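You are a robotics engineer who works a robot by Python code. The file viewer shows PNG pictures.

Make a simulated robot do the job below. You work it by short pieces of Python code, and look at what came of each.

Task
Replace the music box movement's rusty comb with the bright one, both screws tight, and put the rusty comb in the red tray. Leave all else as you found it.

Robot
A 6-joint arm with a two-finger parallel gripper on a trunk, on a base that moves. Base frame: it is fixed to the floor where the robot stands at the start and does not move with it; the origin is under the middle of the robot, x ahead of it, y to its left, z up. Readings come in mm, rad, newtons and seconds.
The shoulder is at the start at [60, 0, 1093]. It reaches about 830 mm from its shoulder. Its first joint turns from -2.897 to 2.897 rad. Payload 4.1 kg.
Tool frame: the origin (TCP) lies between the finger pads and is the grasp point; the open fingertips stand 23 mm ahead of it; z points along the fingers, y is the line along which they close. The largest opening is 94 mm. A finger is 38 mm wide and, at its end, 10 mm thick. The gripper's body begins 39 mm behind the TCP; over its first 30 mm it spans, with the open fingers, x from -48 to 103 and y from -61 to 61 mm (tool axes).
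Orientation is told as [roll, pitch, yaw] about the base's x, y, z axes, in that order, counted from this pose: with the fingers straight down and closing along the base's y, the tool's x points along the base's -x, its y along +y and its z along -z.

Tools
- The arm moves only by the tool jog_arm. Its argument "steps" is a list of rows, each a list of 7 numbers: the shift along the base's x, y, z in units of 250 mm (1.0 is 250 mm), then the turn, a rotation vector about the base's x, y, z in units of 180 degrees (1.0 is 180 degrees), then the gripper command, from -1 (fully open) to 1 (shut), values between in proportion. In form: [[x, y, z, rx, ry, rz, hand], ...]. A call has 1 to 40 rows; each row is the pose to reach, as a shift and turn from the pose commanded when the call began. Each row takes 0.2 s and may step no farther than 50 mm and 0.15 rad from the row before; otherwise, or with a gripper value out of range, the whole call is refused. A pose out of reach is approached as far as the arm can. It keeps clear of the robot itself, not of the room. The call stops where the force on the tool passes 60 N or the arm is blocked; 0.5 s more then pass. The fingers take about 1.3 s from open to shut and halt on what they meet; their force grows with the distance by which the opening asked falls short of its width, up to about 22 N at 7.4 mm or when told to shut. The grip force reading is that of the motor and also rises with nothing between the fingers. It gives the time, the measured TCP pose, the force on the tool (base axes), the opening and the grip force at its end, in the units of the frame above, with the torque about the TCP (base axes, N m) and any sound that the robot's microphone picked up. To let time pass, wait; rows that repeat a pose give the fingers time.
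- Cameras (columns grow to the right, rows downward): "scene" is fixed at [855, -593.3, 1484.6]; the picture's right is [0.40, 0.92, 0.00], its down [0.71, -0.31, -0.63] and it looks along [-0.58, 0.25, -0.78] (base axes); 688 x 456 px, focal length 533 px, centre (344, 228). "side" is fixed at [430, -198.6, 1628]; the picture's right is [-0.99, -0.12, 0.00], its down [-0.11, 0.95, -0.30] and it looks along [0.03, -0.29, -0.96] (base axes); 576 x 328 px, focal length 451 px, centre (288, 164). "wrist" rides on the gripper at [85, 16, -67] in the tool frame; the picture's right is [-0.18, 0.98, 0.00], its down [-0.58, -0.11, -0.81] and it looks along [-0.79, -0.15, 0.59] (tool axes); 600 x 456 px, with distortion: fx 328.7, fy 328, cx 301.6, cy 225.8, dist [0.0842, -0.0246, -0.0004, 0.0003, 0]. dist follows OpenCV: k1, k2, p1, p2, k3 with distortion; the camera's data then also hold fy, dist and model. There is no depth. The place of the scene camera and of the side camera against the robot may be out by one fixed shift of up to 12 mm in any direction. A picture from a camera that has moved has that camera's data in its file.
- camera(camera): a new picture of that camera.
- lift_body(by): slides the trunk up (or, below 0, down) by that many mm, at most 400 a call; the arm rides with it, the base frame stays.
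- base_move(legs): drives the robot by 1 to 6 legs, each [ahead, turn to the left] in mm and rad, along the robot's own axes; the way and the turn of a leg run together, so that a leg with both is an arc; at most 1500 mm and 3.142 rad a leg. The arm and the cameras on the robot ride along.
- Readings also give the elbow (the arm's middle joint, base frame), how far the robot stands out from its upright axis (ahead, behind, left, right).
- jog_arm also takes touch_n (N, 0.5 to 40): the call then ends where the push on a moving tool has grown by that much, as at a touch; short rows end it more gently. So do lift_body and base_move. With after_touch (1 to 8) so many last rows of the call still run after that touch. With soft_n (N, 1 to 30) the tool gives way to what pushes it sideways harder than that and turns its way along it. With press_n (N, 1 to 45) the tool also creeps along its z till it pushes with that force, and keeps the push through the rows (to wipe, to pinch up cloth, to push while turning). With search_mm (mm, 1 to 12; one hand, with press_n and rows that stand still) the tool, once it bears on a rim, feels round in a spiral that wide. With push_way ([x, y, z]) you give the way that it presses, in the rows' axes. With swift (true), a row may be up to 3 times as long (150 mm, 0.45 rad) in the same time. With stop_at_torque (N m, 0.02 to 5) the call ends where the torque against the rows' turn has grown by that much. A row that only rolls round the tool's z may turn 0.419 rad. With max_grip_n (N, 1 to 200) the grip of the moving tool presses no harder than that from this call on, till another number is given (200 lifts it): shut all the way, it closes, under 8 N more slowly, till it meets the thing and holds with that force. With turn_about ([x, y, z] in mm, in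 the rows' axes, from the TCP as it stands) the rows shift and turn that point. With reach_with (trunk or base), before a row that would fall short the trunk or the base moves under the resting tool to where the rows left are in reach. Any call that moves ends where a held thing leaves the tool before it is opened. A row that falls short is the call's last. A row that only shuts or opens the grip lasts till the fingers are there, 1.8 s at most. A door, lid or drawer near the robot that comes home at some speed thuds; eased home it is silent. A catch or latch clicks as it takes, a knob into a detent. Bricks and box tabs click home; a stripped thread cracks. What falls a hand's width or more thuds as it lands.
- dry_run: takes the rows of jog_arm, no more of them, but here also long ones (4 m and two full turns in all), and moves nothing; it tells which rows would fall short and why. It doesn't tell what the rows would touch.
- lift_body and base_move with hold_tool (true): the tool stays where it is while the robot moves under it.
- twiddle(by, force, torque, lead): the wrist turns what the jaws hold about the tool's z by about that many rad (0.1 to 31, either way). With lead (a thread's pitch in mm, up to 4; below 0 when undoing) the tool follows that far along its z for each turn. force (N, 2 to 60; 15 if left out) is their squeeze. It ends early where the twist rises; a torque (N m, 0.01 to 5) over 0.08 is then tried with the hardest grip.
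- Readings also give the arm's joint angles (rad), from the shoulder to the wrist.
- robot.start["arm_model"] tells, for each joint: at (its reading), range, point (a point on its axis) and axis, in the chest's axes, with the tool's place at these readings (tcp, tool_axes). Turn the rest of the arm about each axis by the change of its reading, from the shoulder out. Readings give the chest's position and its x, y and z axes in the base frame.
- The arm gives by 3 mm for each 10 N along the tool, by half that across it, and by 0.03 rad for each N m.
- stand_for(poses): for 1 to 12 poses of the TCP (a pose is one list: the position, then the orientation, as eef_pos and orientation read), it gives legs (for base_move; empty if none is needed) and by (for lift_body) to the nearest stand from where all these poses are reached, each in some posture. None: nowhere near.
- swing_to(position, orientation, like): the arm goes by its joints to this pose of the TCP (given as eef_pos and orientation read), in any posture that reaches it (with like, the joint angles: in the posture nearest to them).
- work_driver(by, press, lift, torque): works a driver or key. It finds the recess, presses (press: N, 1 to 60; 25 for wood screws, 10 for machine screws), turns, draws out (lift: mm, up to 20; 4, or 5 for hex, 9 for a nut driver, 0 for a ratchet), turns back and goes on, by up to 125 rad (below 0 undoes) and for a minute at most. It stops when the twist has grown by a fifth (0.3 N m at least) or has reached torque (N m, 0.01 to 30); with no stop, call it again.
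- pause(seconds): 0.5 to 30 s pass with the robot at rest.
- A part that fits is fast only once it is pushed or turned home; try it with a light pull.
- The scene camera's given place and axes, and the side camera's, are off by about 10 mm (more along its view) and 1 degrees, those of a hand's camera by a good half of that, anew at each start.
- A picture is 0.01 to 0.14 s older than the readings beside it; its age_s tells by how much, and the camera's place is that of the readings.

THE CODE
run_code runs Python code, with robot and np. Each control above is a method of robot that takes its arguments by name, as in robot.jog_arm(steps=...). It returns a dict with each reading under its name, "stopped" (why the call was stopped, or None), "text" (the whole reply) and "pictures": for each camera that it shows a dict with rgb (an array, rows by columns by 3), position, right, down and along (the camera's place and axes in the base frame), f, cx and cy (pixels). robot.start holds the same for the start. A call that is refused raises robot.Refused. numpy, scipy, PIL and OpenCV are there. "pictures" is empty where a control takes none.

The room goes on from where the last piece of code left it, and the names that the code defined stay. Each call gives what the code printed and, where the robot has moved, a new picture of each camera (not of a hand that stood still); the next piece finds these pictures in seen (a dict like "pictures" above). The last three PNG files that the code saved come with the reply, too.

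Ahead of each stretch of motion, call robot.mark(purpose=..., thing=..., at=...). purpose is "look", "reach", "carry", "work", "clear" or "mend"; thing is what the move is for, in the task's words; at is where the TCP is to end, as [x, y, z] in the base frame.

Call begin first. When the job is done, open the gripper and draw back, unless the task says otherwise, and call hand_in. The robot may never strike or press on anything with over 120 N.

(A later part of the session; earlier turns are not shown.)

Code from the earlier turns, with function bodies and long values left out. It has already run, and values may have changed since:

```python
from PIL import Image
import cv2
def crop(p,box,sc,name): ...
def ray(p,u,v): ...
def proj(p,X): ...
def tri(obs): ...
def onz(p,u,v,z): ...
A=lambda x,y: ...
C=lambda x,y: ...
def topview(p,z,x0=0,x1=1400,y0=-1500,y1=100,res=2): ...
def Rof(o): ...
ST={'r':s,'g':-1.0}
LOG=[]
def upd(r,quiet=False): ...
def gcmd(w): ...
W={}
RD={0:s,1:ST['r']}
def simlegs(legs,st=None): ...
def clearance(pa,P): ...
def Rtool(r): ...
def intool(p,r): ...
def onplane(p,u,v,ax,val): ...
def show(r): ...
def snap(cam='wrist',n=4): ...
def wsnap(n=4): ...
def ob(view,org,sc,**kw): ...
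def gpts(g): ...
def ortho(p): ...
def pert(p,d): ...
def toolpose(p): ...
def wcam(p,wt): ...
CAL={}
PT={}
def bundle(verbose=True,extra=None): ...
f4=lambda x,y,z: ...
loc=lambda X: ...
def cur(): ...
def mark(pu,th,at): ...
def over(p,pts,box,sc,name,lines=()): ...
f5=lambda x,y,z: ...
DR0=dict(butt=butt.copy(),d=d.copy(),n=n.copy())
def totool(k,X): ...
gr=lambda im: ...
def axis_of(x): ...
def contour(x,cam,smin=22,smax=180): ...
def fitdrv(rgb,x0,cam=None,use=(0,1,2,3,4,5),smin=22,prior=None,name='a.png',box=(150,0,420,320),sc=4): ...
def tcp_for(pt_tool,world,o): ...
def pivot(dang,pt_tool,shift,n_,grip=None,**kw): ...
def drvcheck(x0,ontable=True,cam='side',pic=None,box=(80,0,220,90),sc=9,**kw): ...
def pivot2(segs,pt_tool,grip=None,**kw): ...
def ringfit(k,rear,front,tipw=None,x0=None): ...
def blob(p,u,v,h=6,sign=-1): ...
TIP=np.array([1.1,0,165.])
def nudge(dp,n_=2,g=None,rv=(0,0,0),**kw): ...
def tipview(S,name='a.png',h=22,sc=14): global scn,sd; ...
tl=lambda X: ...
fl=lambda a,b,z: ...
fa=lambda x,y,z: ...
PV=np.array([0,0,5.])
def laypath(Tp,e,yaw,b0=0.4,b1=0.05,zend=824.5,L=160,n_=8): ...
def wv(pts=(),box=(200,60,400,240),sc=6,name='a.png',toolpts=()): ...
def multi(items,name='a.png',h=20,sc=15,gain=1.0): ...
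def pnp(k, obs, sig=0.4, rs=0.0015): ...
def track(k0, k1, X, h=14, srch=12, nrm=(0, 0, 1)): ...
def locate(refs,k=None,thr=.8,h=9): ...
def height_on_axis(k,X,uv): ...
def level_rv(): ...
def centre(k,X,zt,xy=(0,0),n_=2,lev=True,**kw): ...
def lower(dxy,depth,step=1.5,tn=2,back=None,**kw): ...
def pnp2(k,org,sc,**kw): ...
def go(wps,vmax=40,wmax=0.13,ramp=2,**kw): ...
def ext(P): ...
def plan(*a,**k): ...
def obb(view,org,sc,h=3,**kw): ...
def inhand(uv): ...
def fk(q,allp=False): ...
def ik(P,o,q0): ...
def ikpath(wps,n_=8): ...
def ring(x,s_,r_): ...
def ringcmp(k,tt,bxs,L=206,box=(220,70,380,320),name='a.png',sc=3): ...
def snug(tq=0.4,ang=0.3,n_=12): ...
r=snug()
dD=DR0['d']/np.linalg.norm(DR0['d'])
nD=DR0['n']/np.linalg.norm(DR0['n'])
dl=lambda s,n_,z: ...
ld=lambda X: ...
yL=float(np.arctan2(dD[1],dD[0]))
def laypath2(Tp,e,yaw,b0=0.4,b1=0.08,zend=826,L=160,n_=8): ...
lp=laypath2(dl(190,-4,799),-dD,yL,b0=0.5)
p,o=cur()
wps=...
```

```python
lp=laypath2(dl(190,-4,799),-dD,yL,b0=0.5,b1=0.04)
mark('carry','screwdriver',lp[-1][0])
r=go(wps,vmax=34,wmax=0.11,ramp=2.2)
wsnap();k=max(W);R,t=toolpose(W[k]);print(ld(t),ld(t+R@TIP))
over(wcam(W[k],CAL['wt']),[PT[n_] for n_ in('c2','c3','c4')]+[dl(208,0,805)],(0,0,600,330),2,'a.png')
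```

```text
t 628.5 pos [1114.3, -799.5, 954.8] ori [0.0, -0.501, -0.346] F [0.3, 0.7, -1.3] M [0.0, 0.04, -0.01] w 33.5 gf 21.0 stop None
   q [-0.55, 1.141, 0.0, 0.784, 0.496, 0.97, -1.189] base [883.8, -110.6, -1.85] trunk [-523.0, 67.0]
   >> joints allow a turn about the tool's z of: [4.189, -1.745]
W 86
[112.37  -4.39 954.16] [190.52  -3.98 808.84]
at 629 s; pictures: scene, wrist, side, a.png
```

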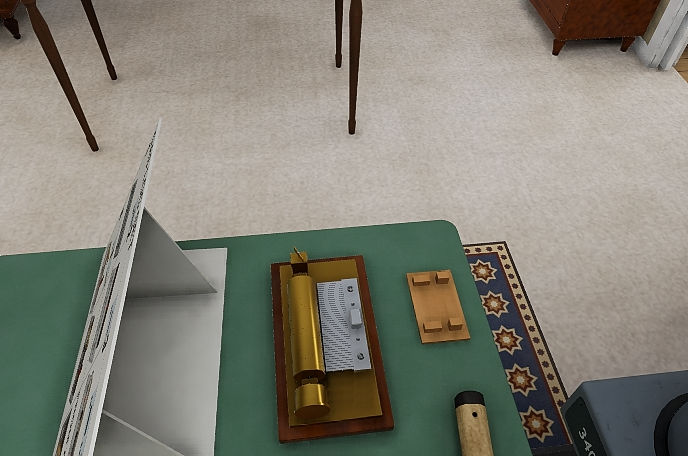

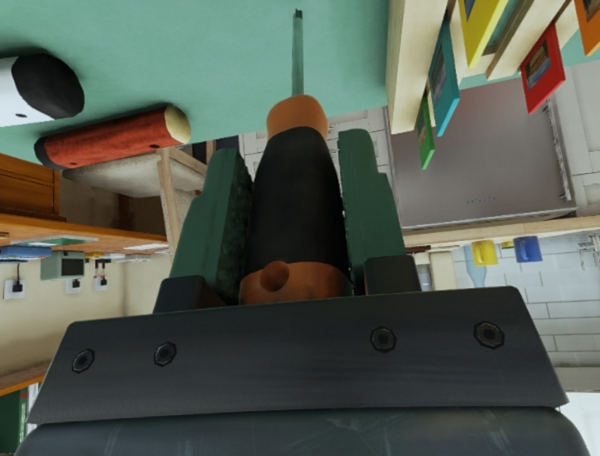

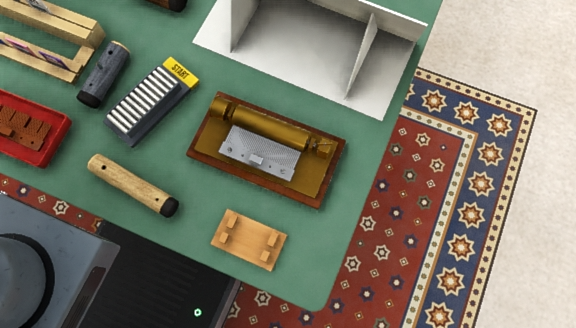

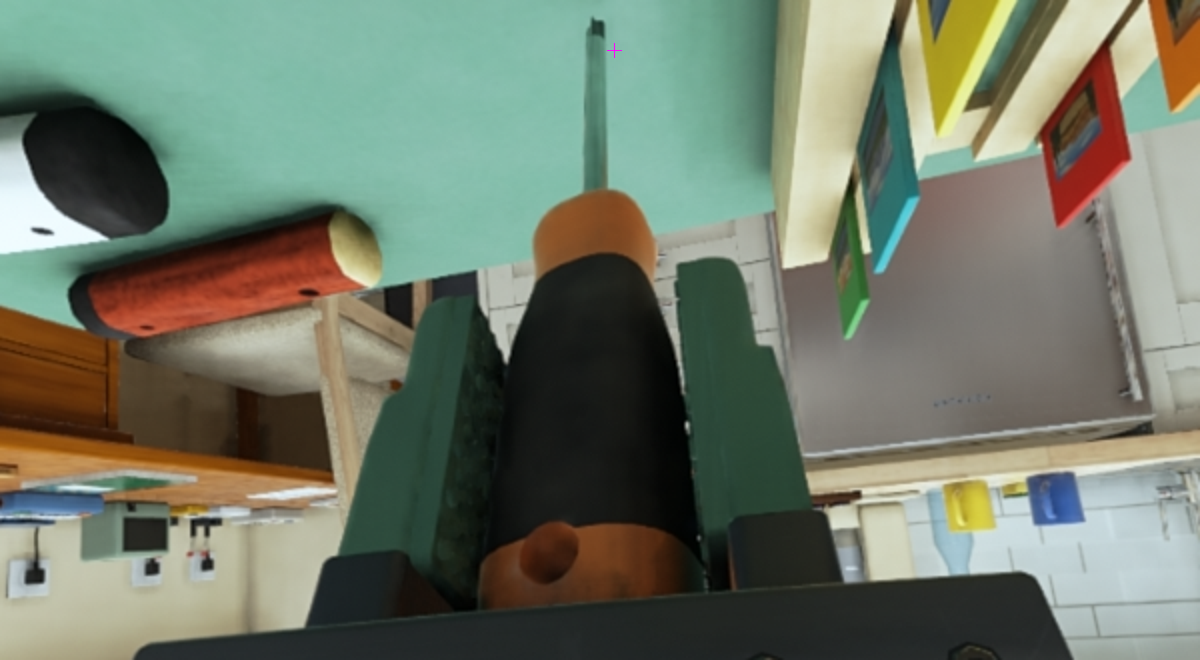

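```python
r=go(lp,vmax=13,wmax=0.1,ramp=2.5,max_grip_n=6)
wsnap();k=max(W);R,t=toolpose(W[k]);print(ld(t))
crop(W[k],(150,40,450,320),3,'a.png')
```

```text
t 631.8 pos [1036.2, -771.8, 825.2] ori [0.003, -0.04, -0.35] F [-0.3, -0.2, -1.2] M [-0.06, -0.08, -0.07] w 32.0 gf 5.9 stop None
   q [-0.546, 1.337, 0.0, 0.737, 0.038, 1.045, -0.974] base [883.8, -110.6, -1.85] trunk [-523.0, 67.0]
   >> joints allow a turn about the tool's z of: [3.84, -1.92]
W 87
[ 30.67  -2.41 825.51]
at 632 s; pictures: scene, wrist, side, a.png
```

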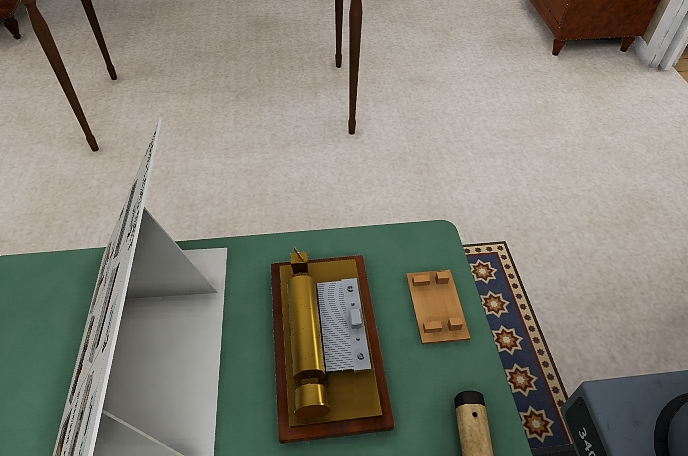

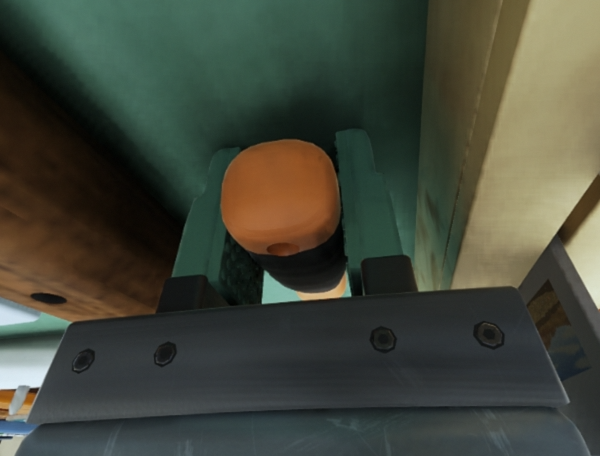

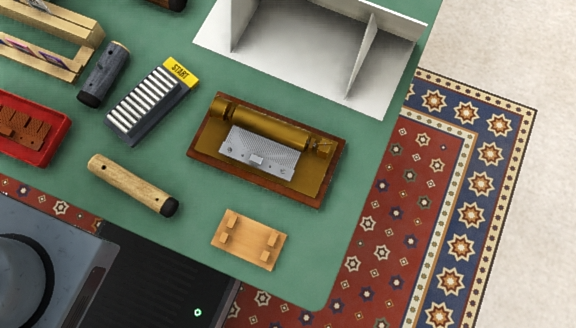

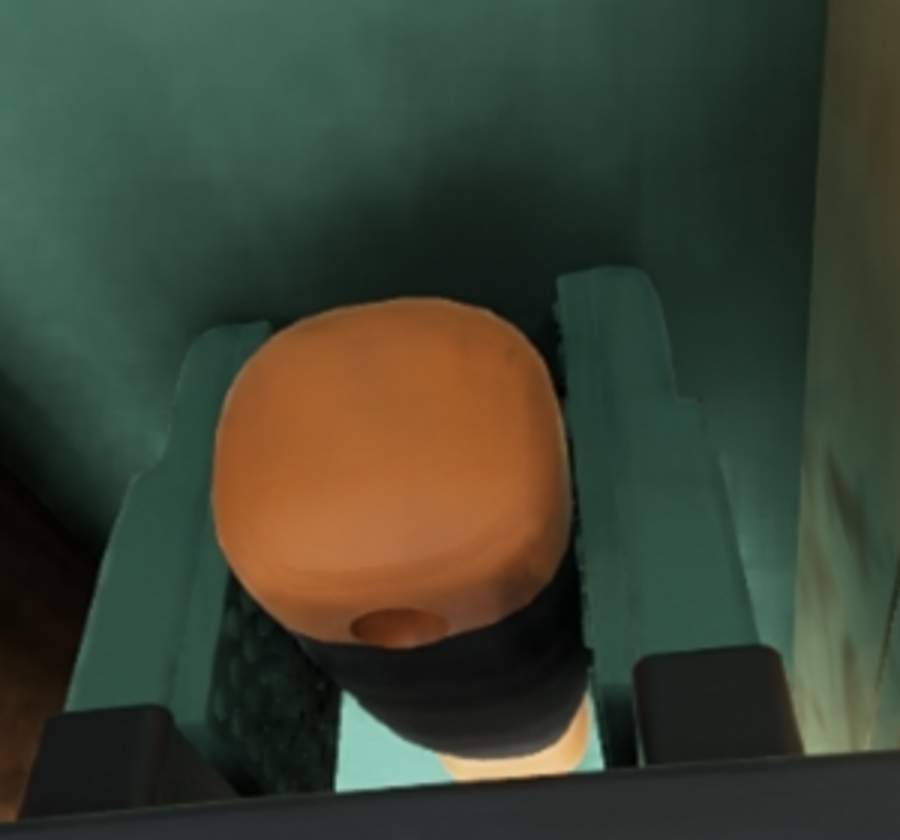

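```python
r=lower(np.zeros(3),3.5,step=0.9,tn=2,max_grip_n=1)
mark('clear','screwdriver',dl(30,-3,1010))
r=nudge([0,0,0],2,g=gcmd(35.5))
r=nudge([0,0,0],1,g=gcmd(41))
print(r['text'])
wsnap();k=max(W);R,t=toolpose(W[k]);print(ld(t))
crop(W[k],(150,40,450,320),3,'a.png')
```

```text
t 633.0 pos [1037.8, -772.1, 823.7] ori [0.001, -0.04, -0.35] F [0.2, -0.7, 0.4] M [-0.02, 0.0, 0.04] w 32.0 gf 2.4 stop stopped in row 3: the force on the tool changed by as much as was asked; the commanded pose now lies on the row's line, as far along as the tool got
   q [-0.546, 1.346, 0.0, 0.726, 0.038, 1.049, -0.974] base [883.8, -110.6, -1.85] trunk [-523.0, 67.0]
   >> joints allow a turn about the tool's z of: [3.84, -1.92] | stopped in row 3: the force on the tool changed by as much as was asked; the commanded pose now lies on the row's line, as far along as the tool got
t 633.7 pos [1038.0, -772.1, 823.7] ori [0.001, -0.04, -0.35] F [-0.5, 0.3, -0.2] M [0.03, 0.04, 0.01] w 36.0 gf 0.1 stop None
   q [-0.546, 1.344, 0.0, 0.726, 0.038, 1.049, -0.974] base [883.8, -110.6, -1.85] trunk [-523.0, 67.0]
   >> mean force: [-0.11, 0.08, 0.53] | joints allow a turn about the tool's z of: [3.84, -1.92]
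t 634.7 pos [1038.1, -772.0, 823.7] ori [0.001, -0.04, -0.35] F [0.2, -0.5, 0.0] M [-0.02, 0.02, -0.02] w 41.0 gf 0.1 stop None
   q [-0.546, 1.344, 0.0, 0.726, 0.038, 1.049, -0.974] base [883.8, -110.6, -1.85] trunk [-523.0, 67.0]
   >> mean force: [0.16, 0.06, 0.19] | joints allow a turn about the tool's z of: [3.84, -1.92]
time_s: 634.7
eef_pos: [1038.1, -772.0, 823.7]
orientation: [0.001, -0.04, -0.35]
ft_force: [0.2, -0.5, 0.0]
mean force: [0.16, 0.06, 0.19]
moment: [-0.02, 0.02, -0.02]
grip_width: 41.0
finger_force: 0.1
joint angles: [-0.546, 1.344, 0.0, 0.726, 0.038, 1.049, -0.974]
elbow: [947.3, -468.6, 1127.5]
joints allow a turn about the tool's z of: [3.84, -1.92]
trunk travel left (down, up): [-523.0, 67.0]
robot x, y, heading: [883.8, -110.6, -1.85]
stands out: [648.0, 262.0, 379.0, 268.0]
chest position: [881.7, -107.4, 1094.8]
chest axes: [[-0.2757, -0.9612, 0.0], [0.9612, -0.2757, -0.0001], [0.0001, -0.0001, 1.0]]
W 88
[ 31.39  -3.8  824.32]
at 635 s; pictures: scene, wrist, side, a.png
```

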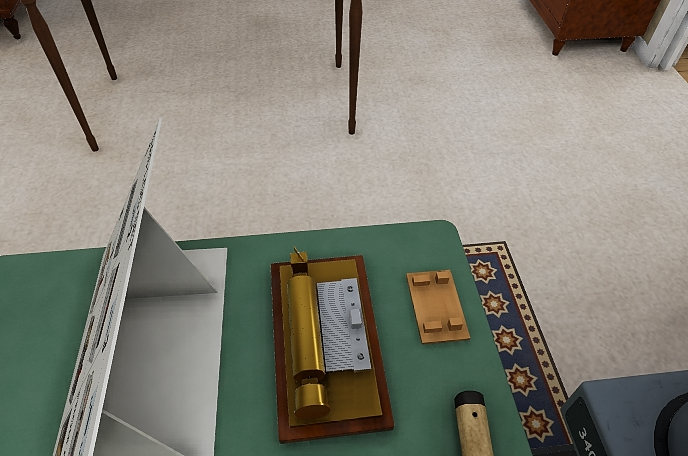

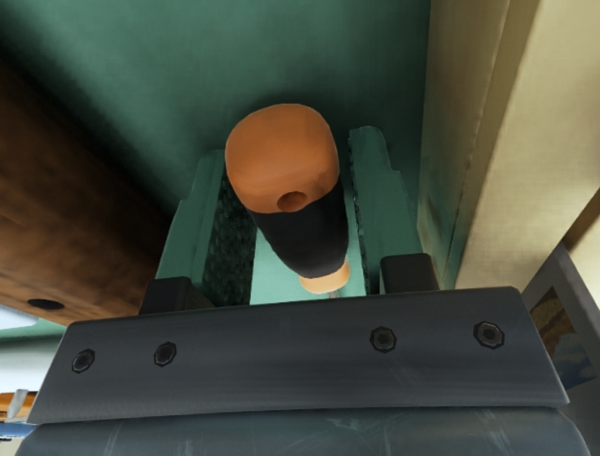

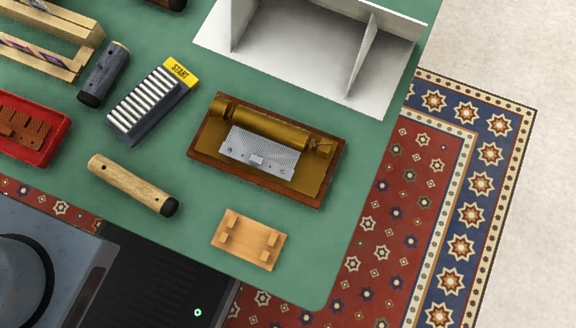

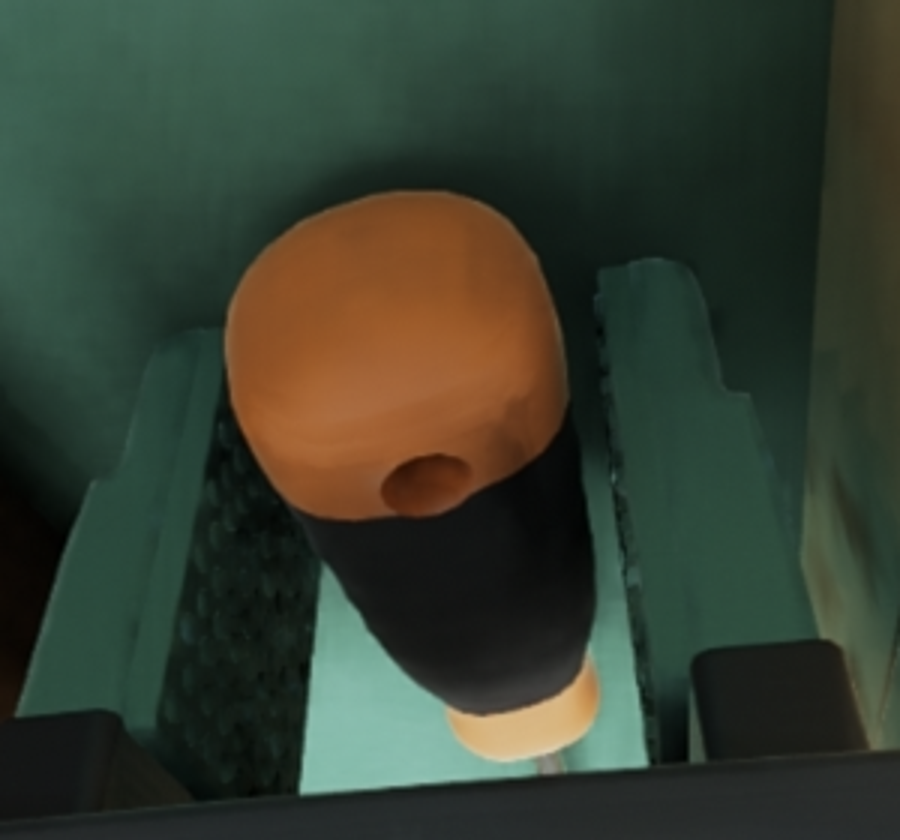

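```python
p,o=cur();E=dl(-40,30,1060)
mark('clear','screwdriver',E)
r=go([(p+[0,0,140],o,gcmd(41)),(E,[0,0.2,yL],-1.0)],vmax=28,wmax=0.1,ramp=2,max_grip_n=200)
wsnap();k=max(W);R,t=toolpose(W[k])
over(wcam(W[k],CAL['wt']),[PT[n_] for n_ in('c2','c3','c4','lh','dh','b1','b2')]+[dl(208,0,805)],(0,0,600,330),2,'a.png')
sd=snap('side');scn=snap('scene')
P0=robot.start['pictures']
Image.fromarray(np.vstack([cv2.resize(q,None,fx=2.2,fy=2.2,interpolation=cv2.INTER_CUBIC) for q in (P0['side']['rgb'][:300,:450],sd['rgb'][:300,:450])])).save('b.png')
Image.fromarray(np.hstack([cv2.resize(q,None,fx=3.2,fy=3.2,interpolation=cv2.INTER_CUBIC) for q in (P0['scene']['rgb'][220:456,250:520],scn['rgb'][220:456,250:520])])).save('c.png')
```

```text
t 638.0 pos [984.1, -713.7, 1061.2] ori [-0.003, 0.204, -0.347] F [-0.1, 0.3, 0.1] M [0.01, 0.0, 0.01] w 94.1 gf 0.0 stop None
   q [-0.543, 0.785, 0.0, 1.059, -0.169, 1.414, -0.923] base [883.8, -110.6, -1.85] trunk [-523.0, 67.0]
   >> joints allow a turn about the tool's z of: [3.84, -1.92]
W 89
at 638 s; pictures: scene, wrist, side, a.png, b.png, c.png
```

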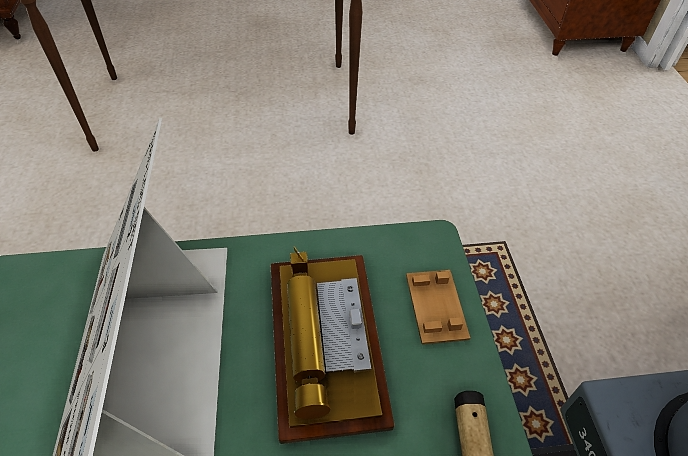

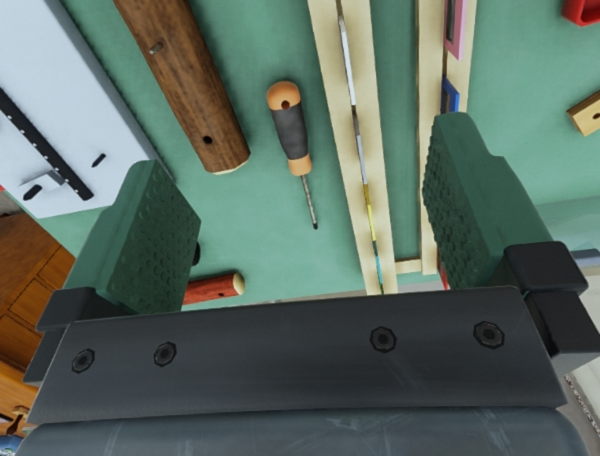

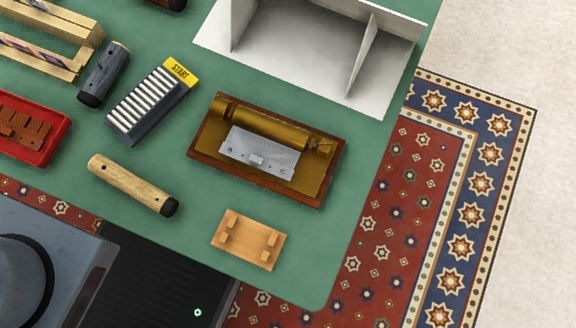

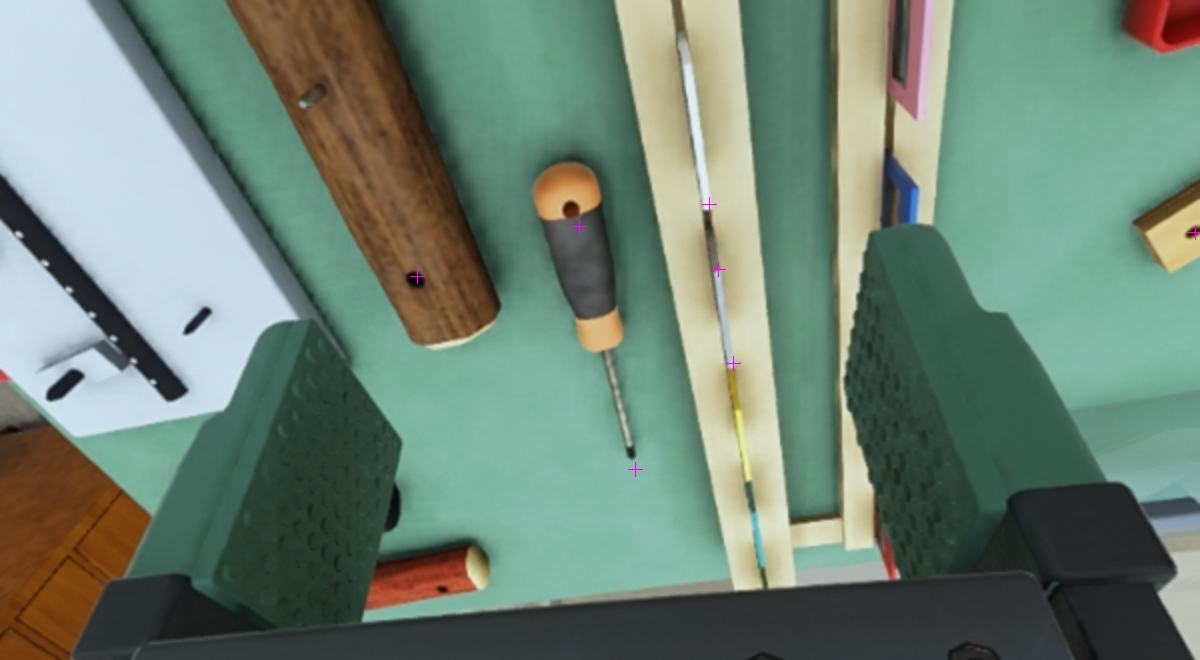

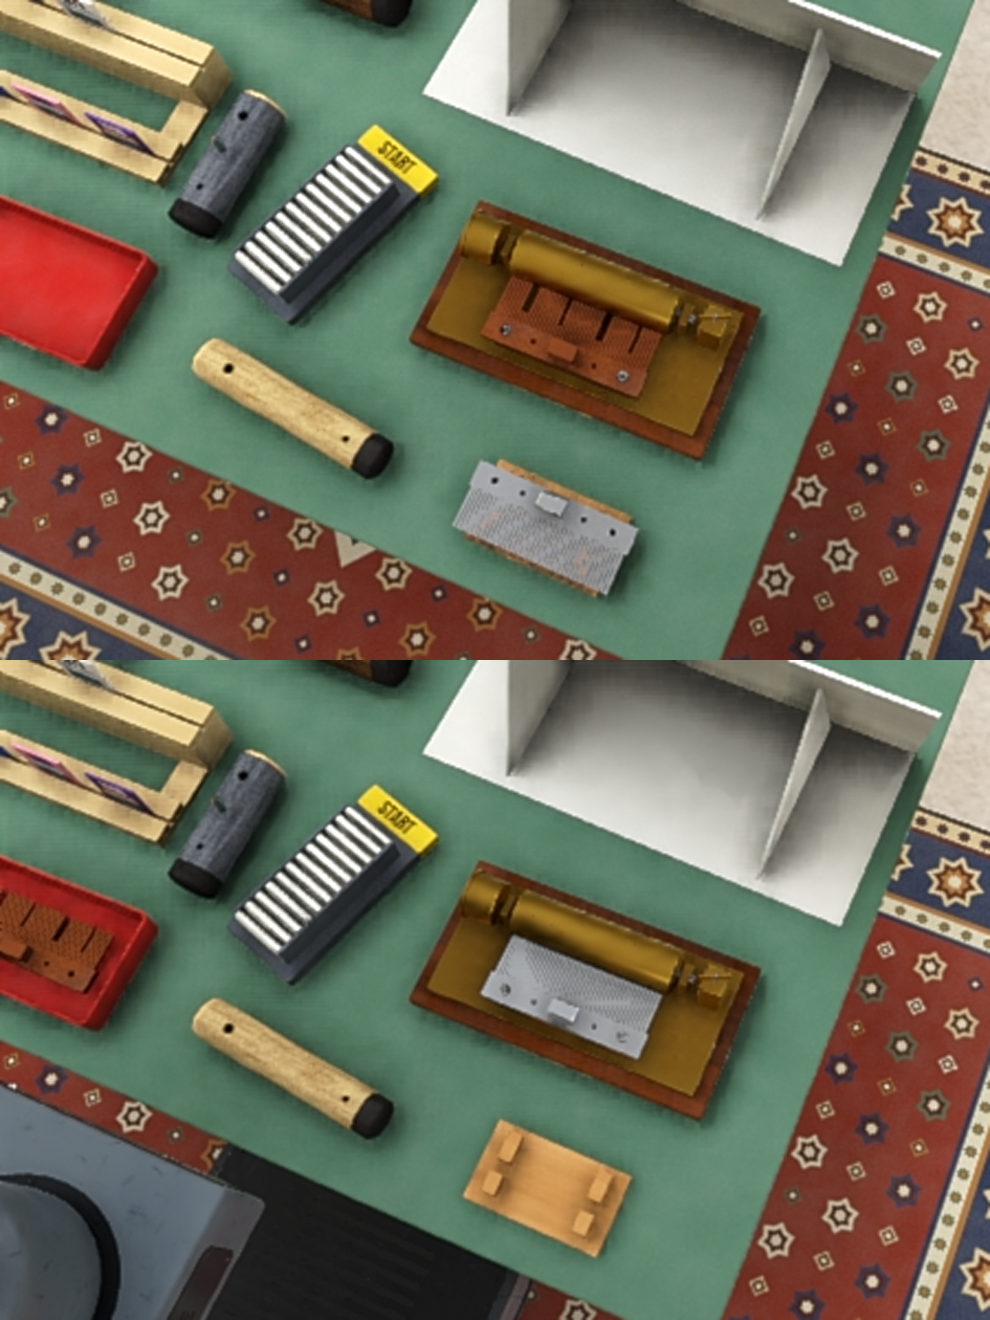

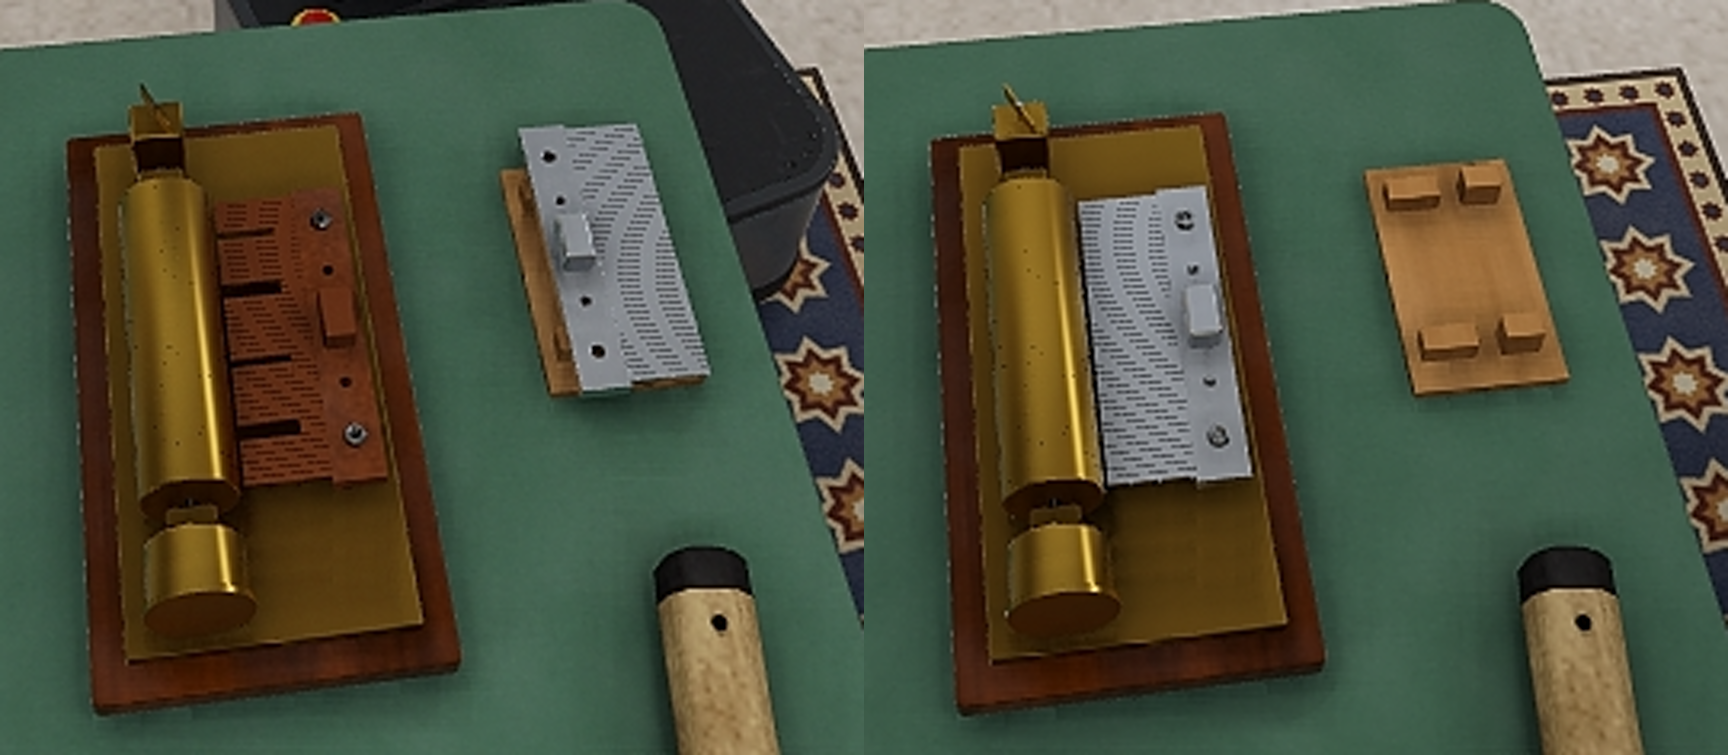

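Request:
hand_in()

```text
Handed in.
```

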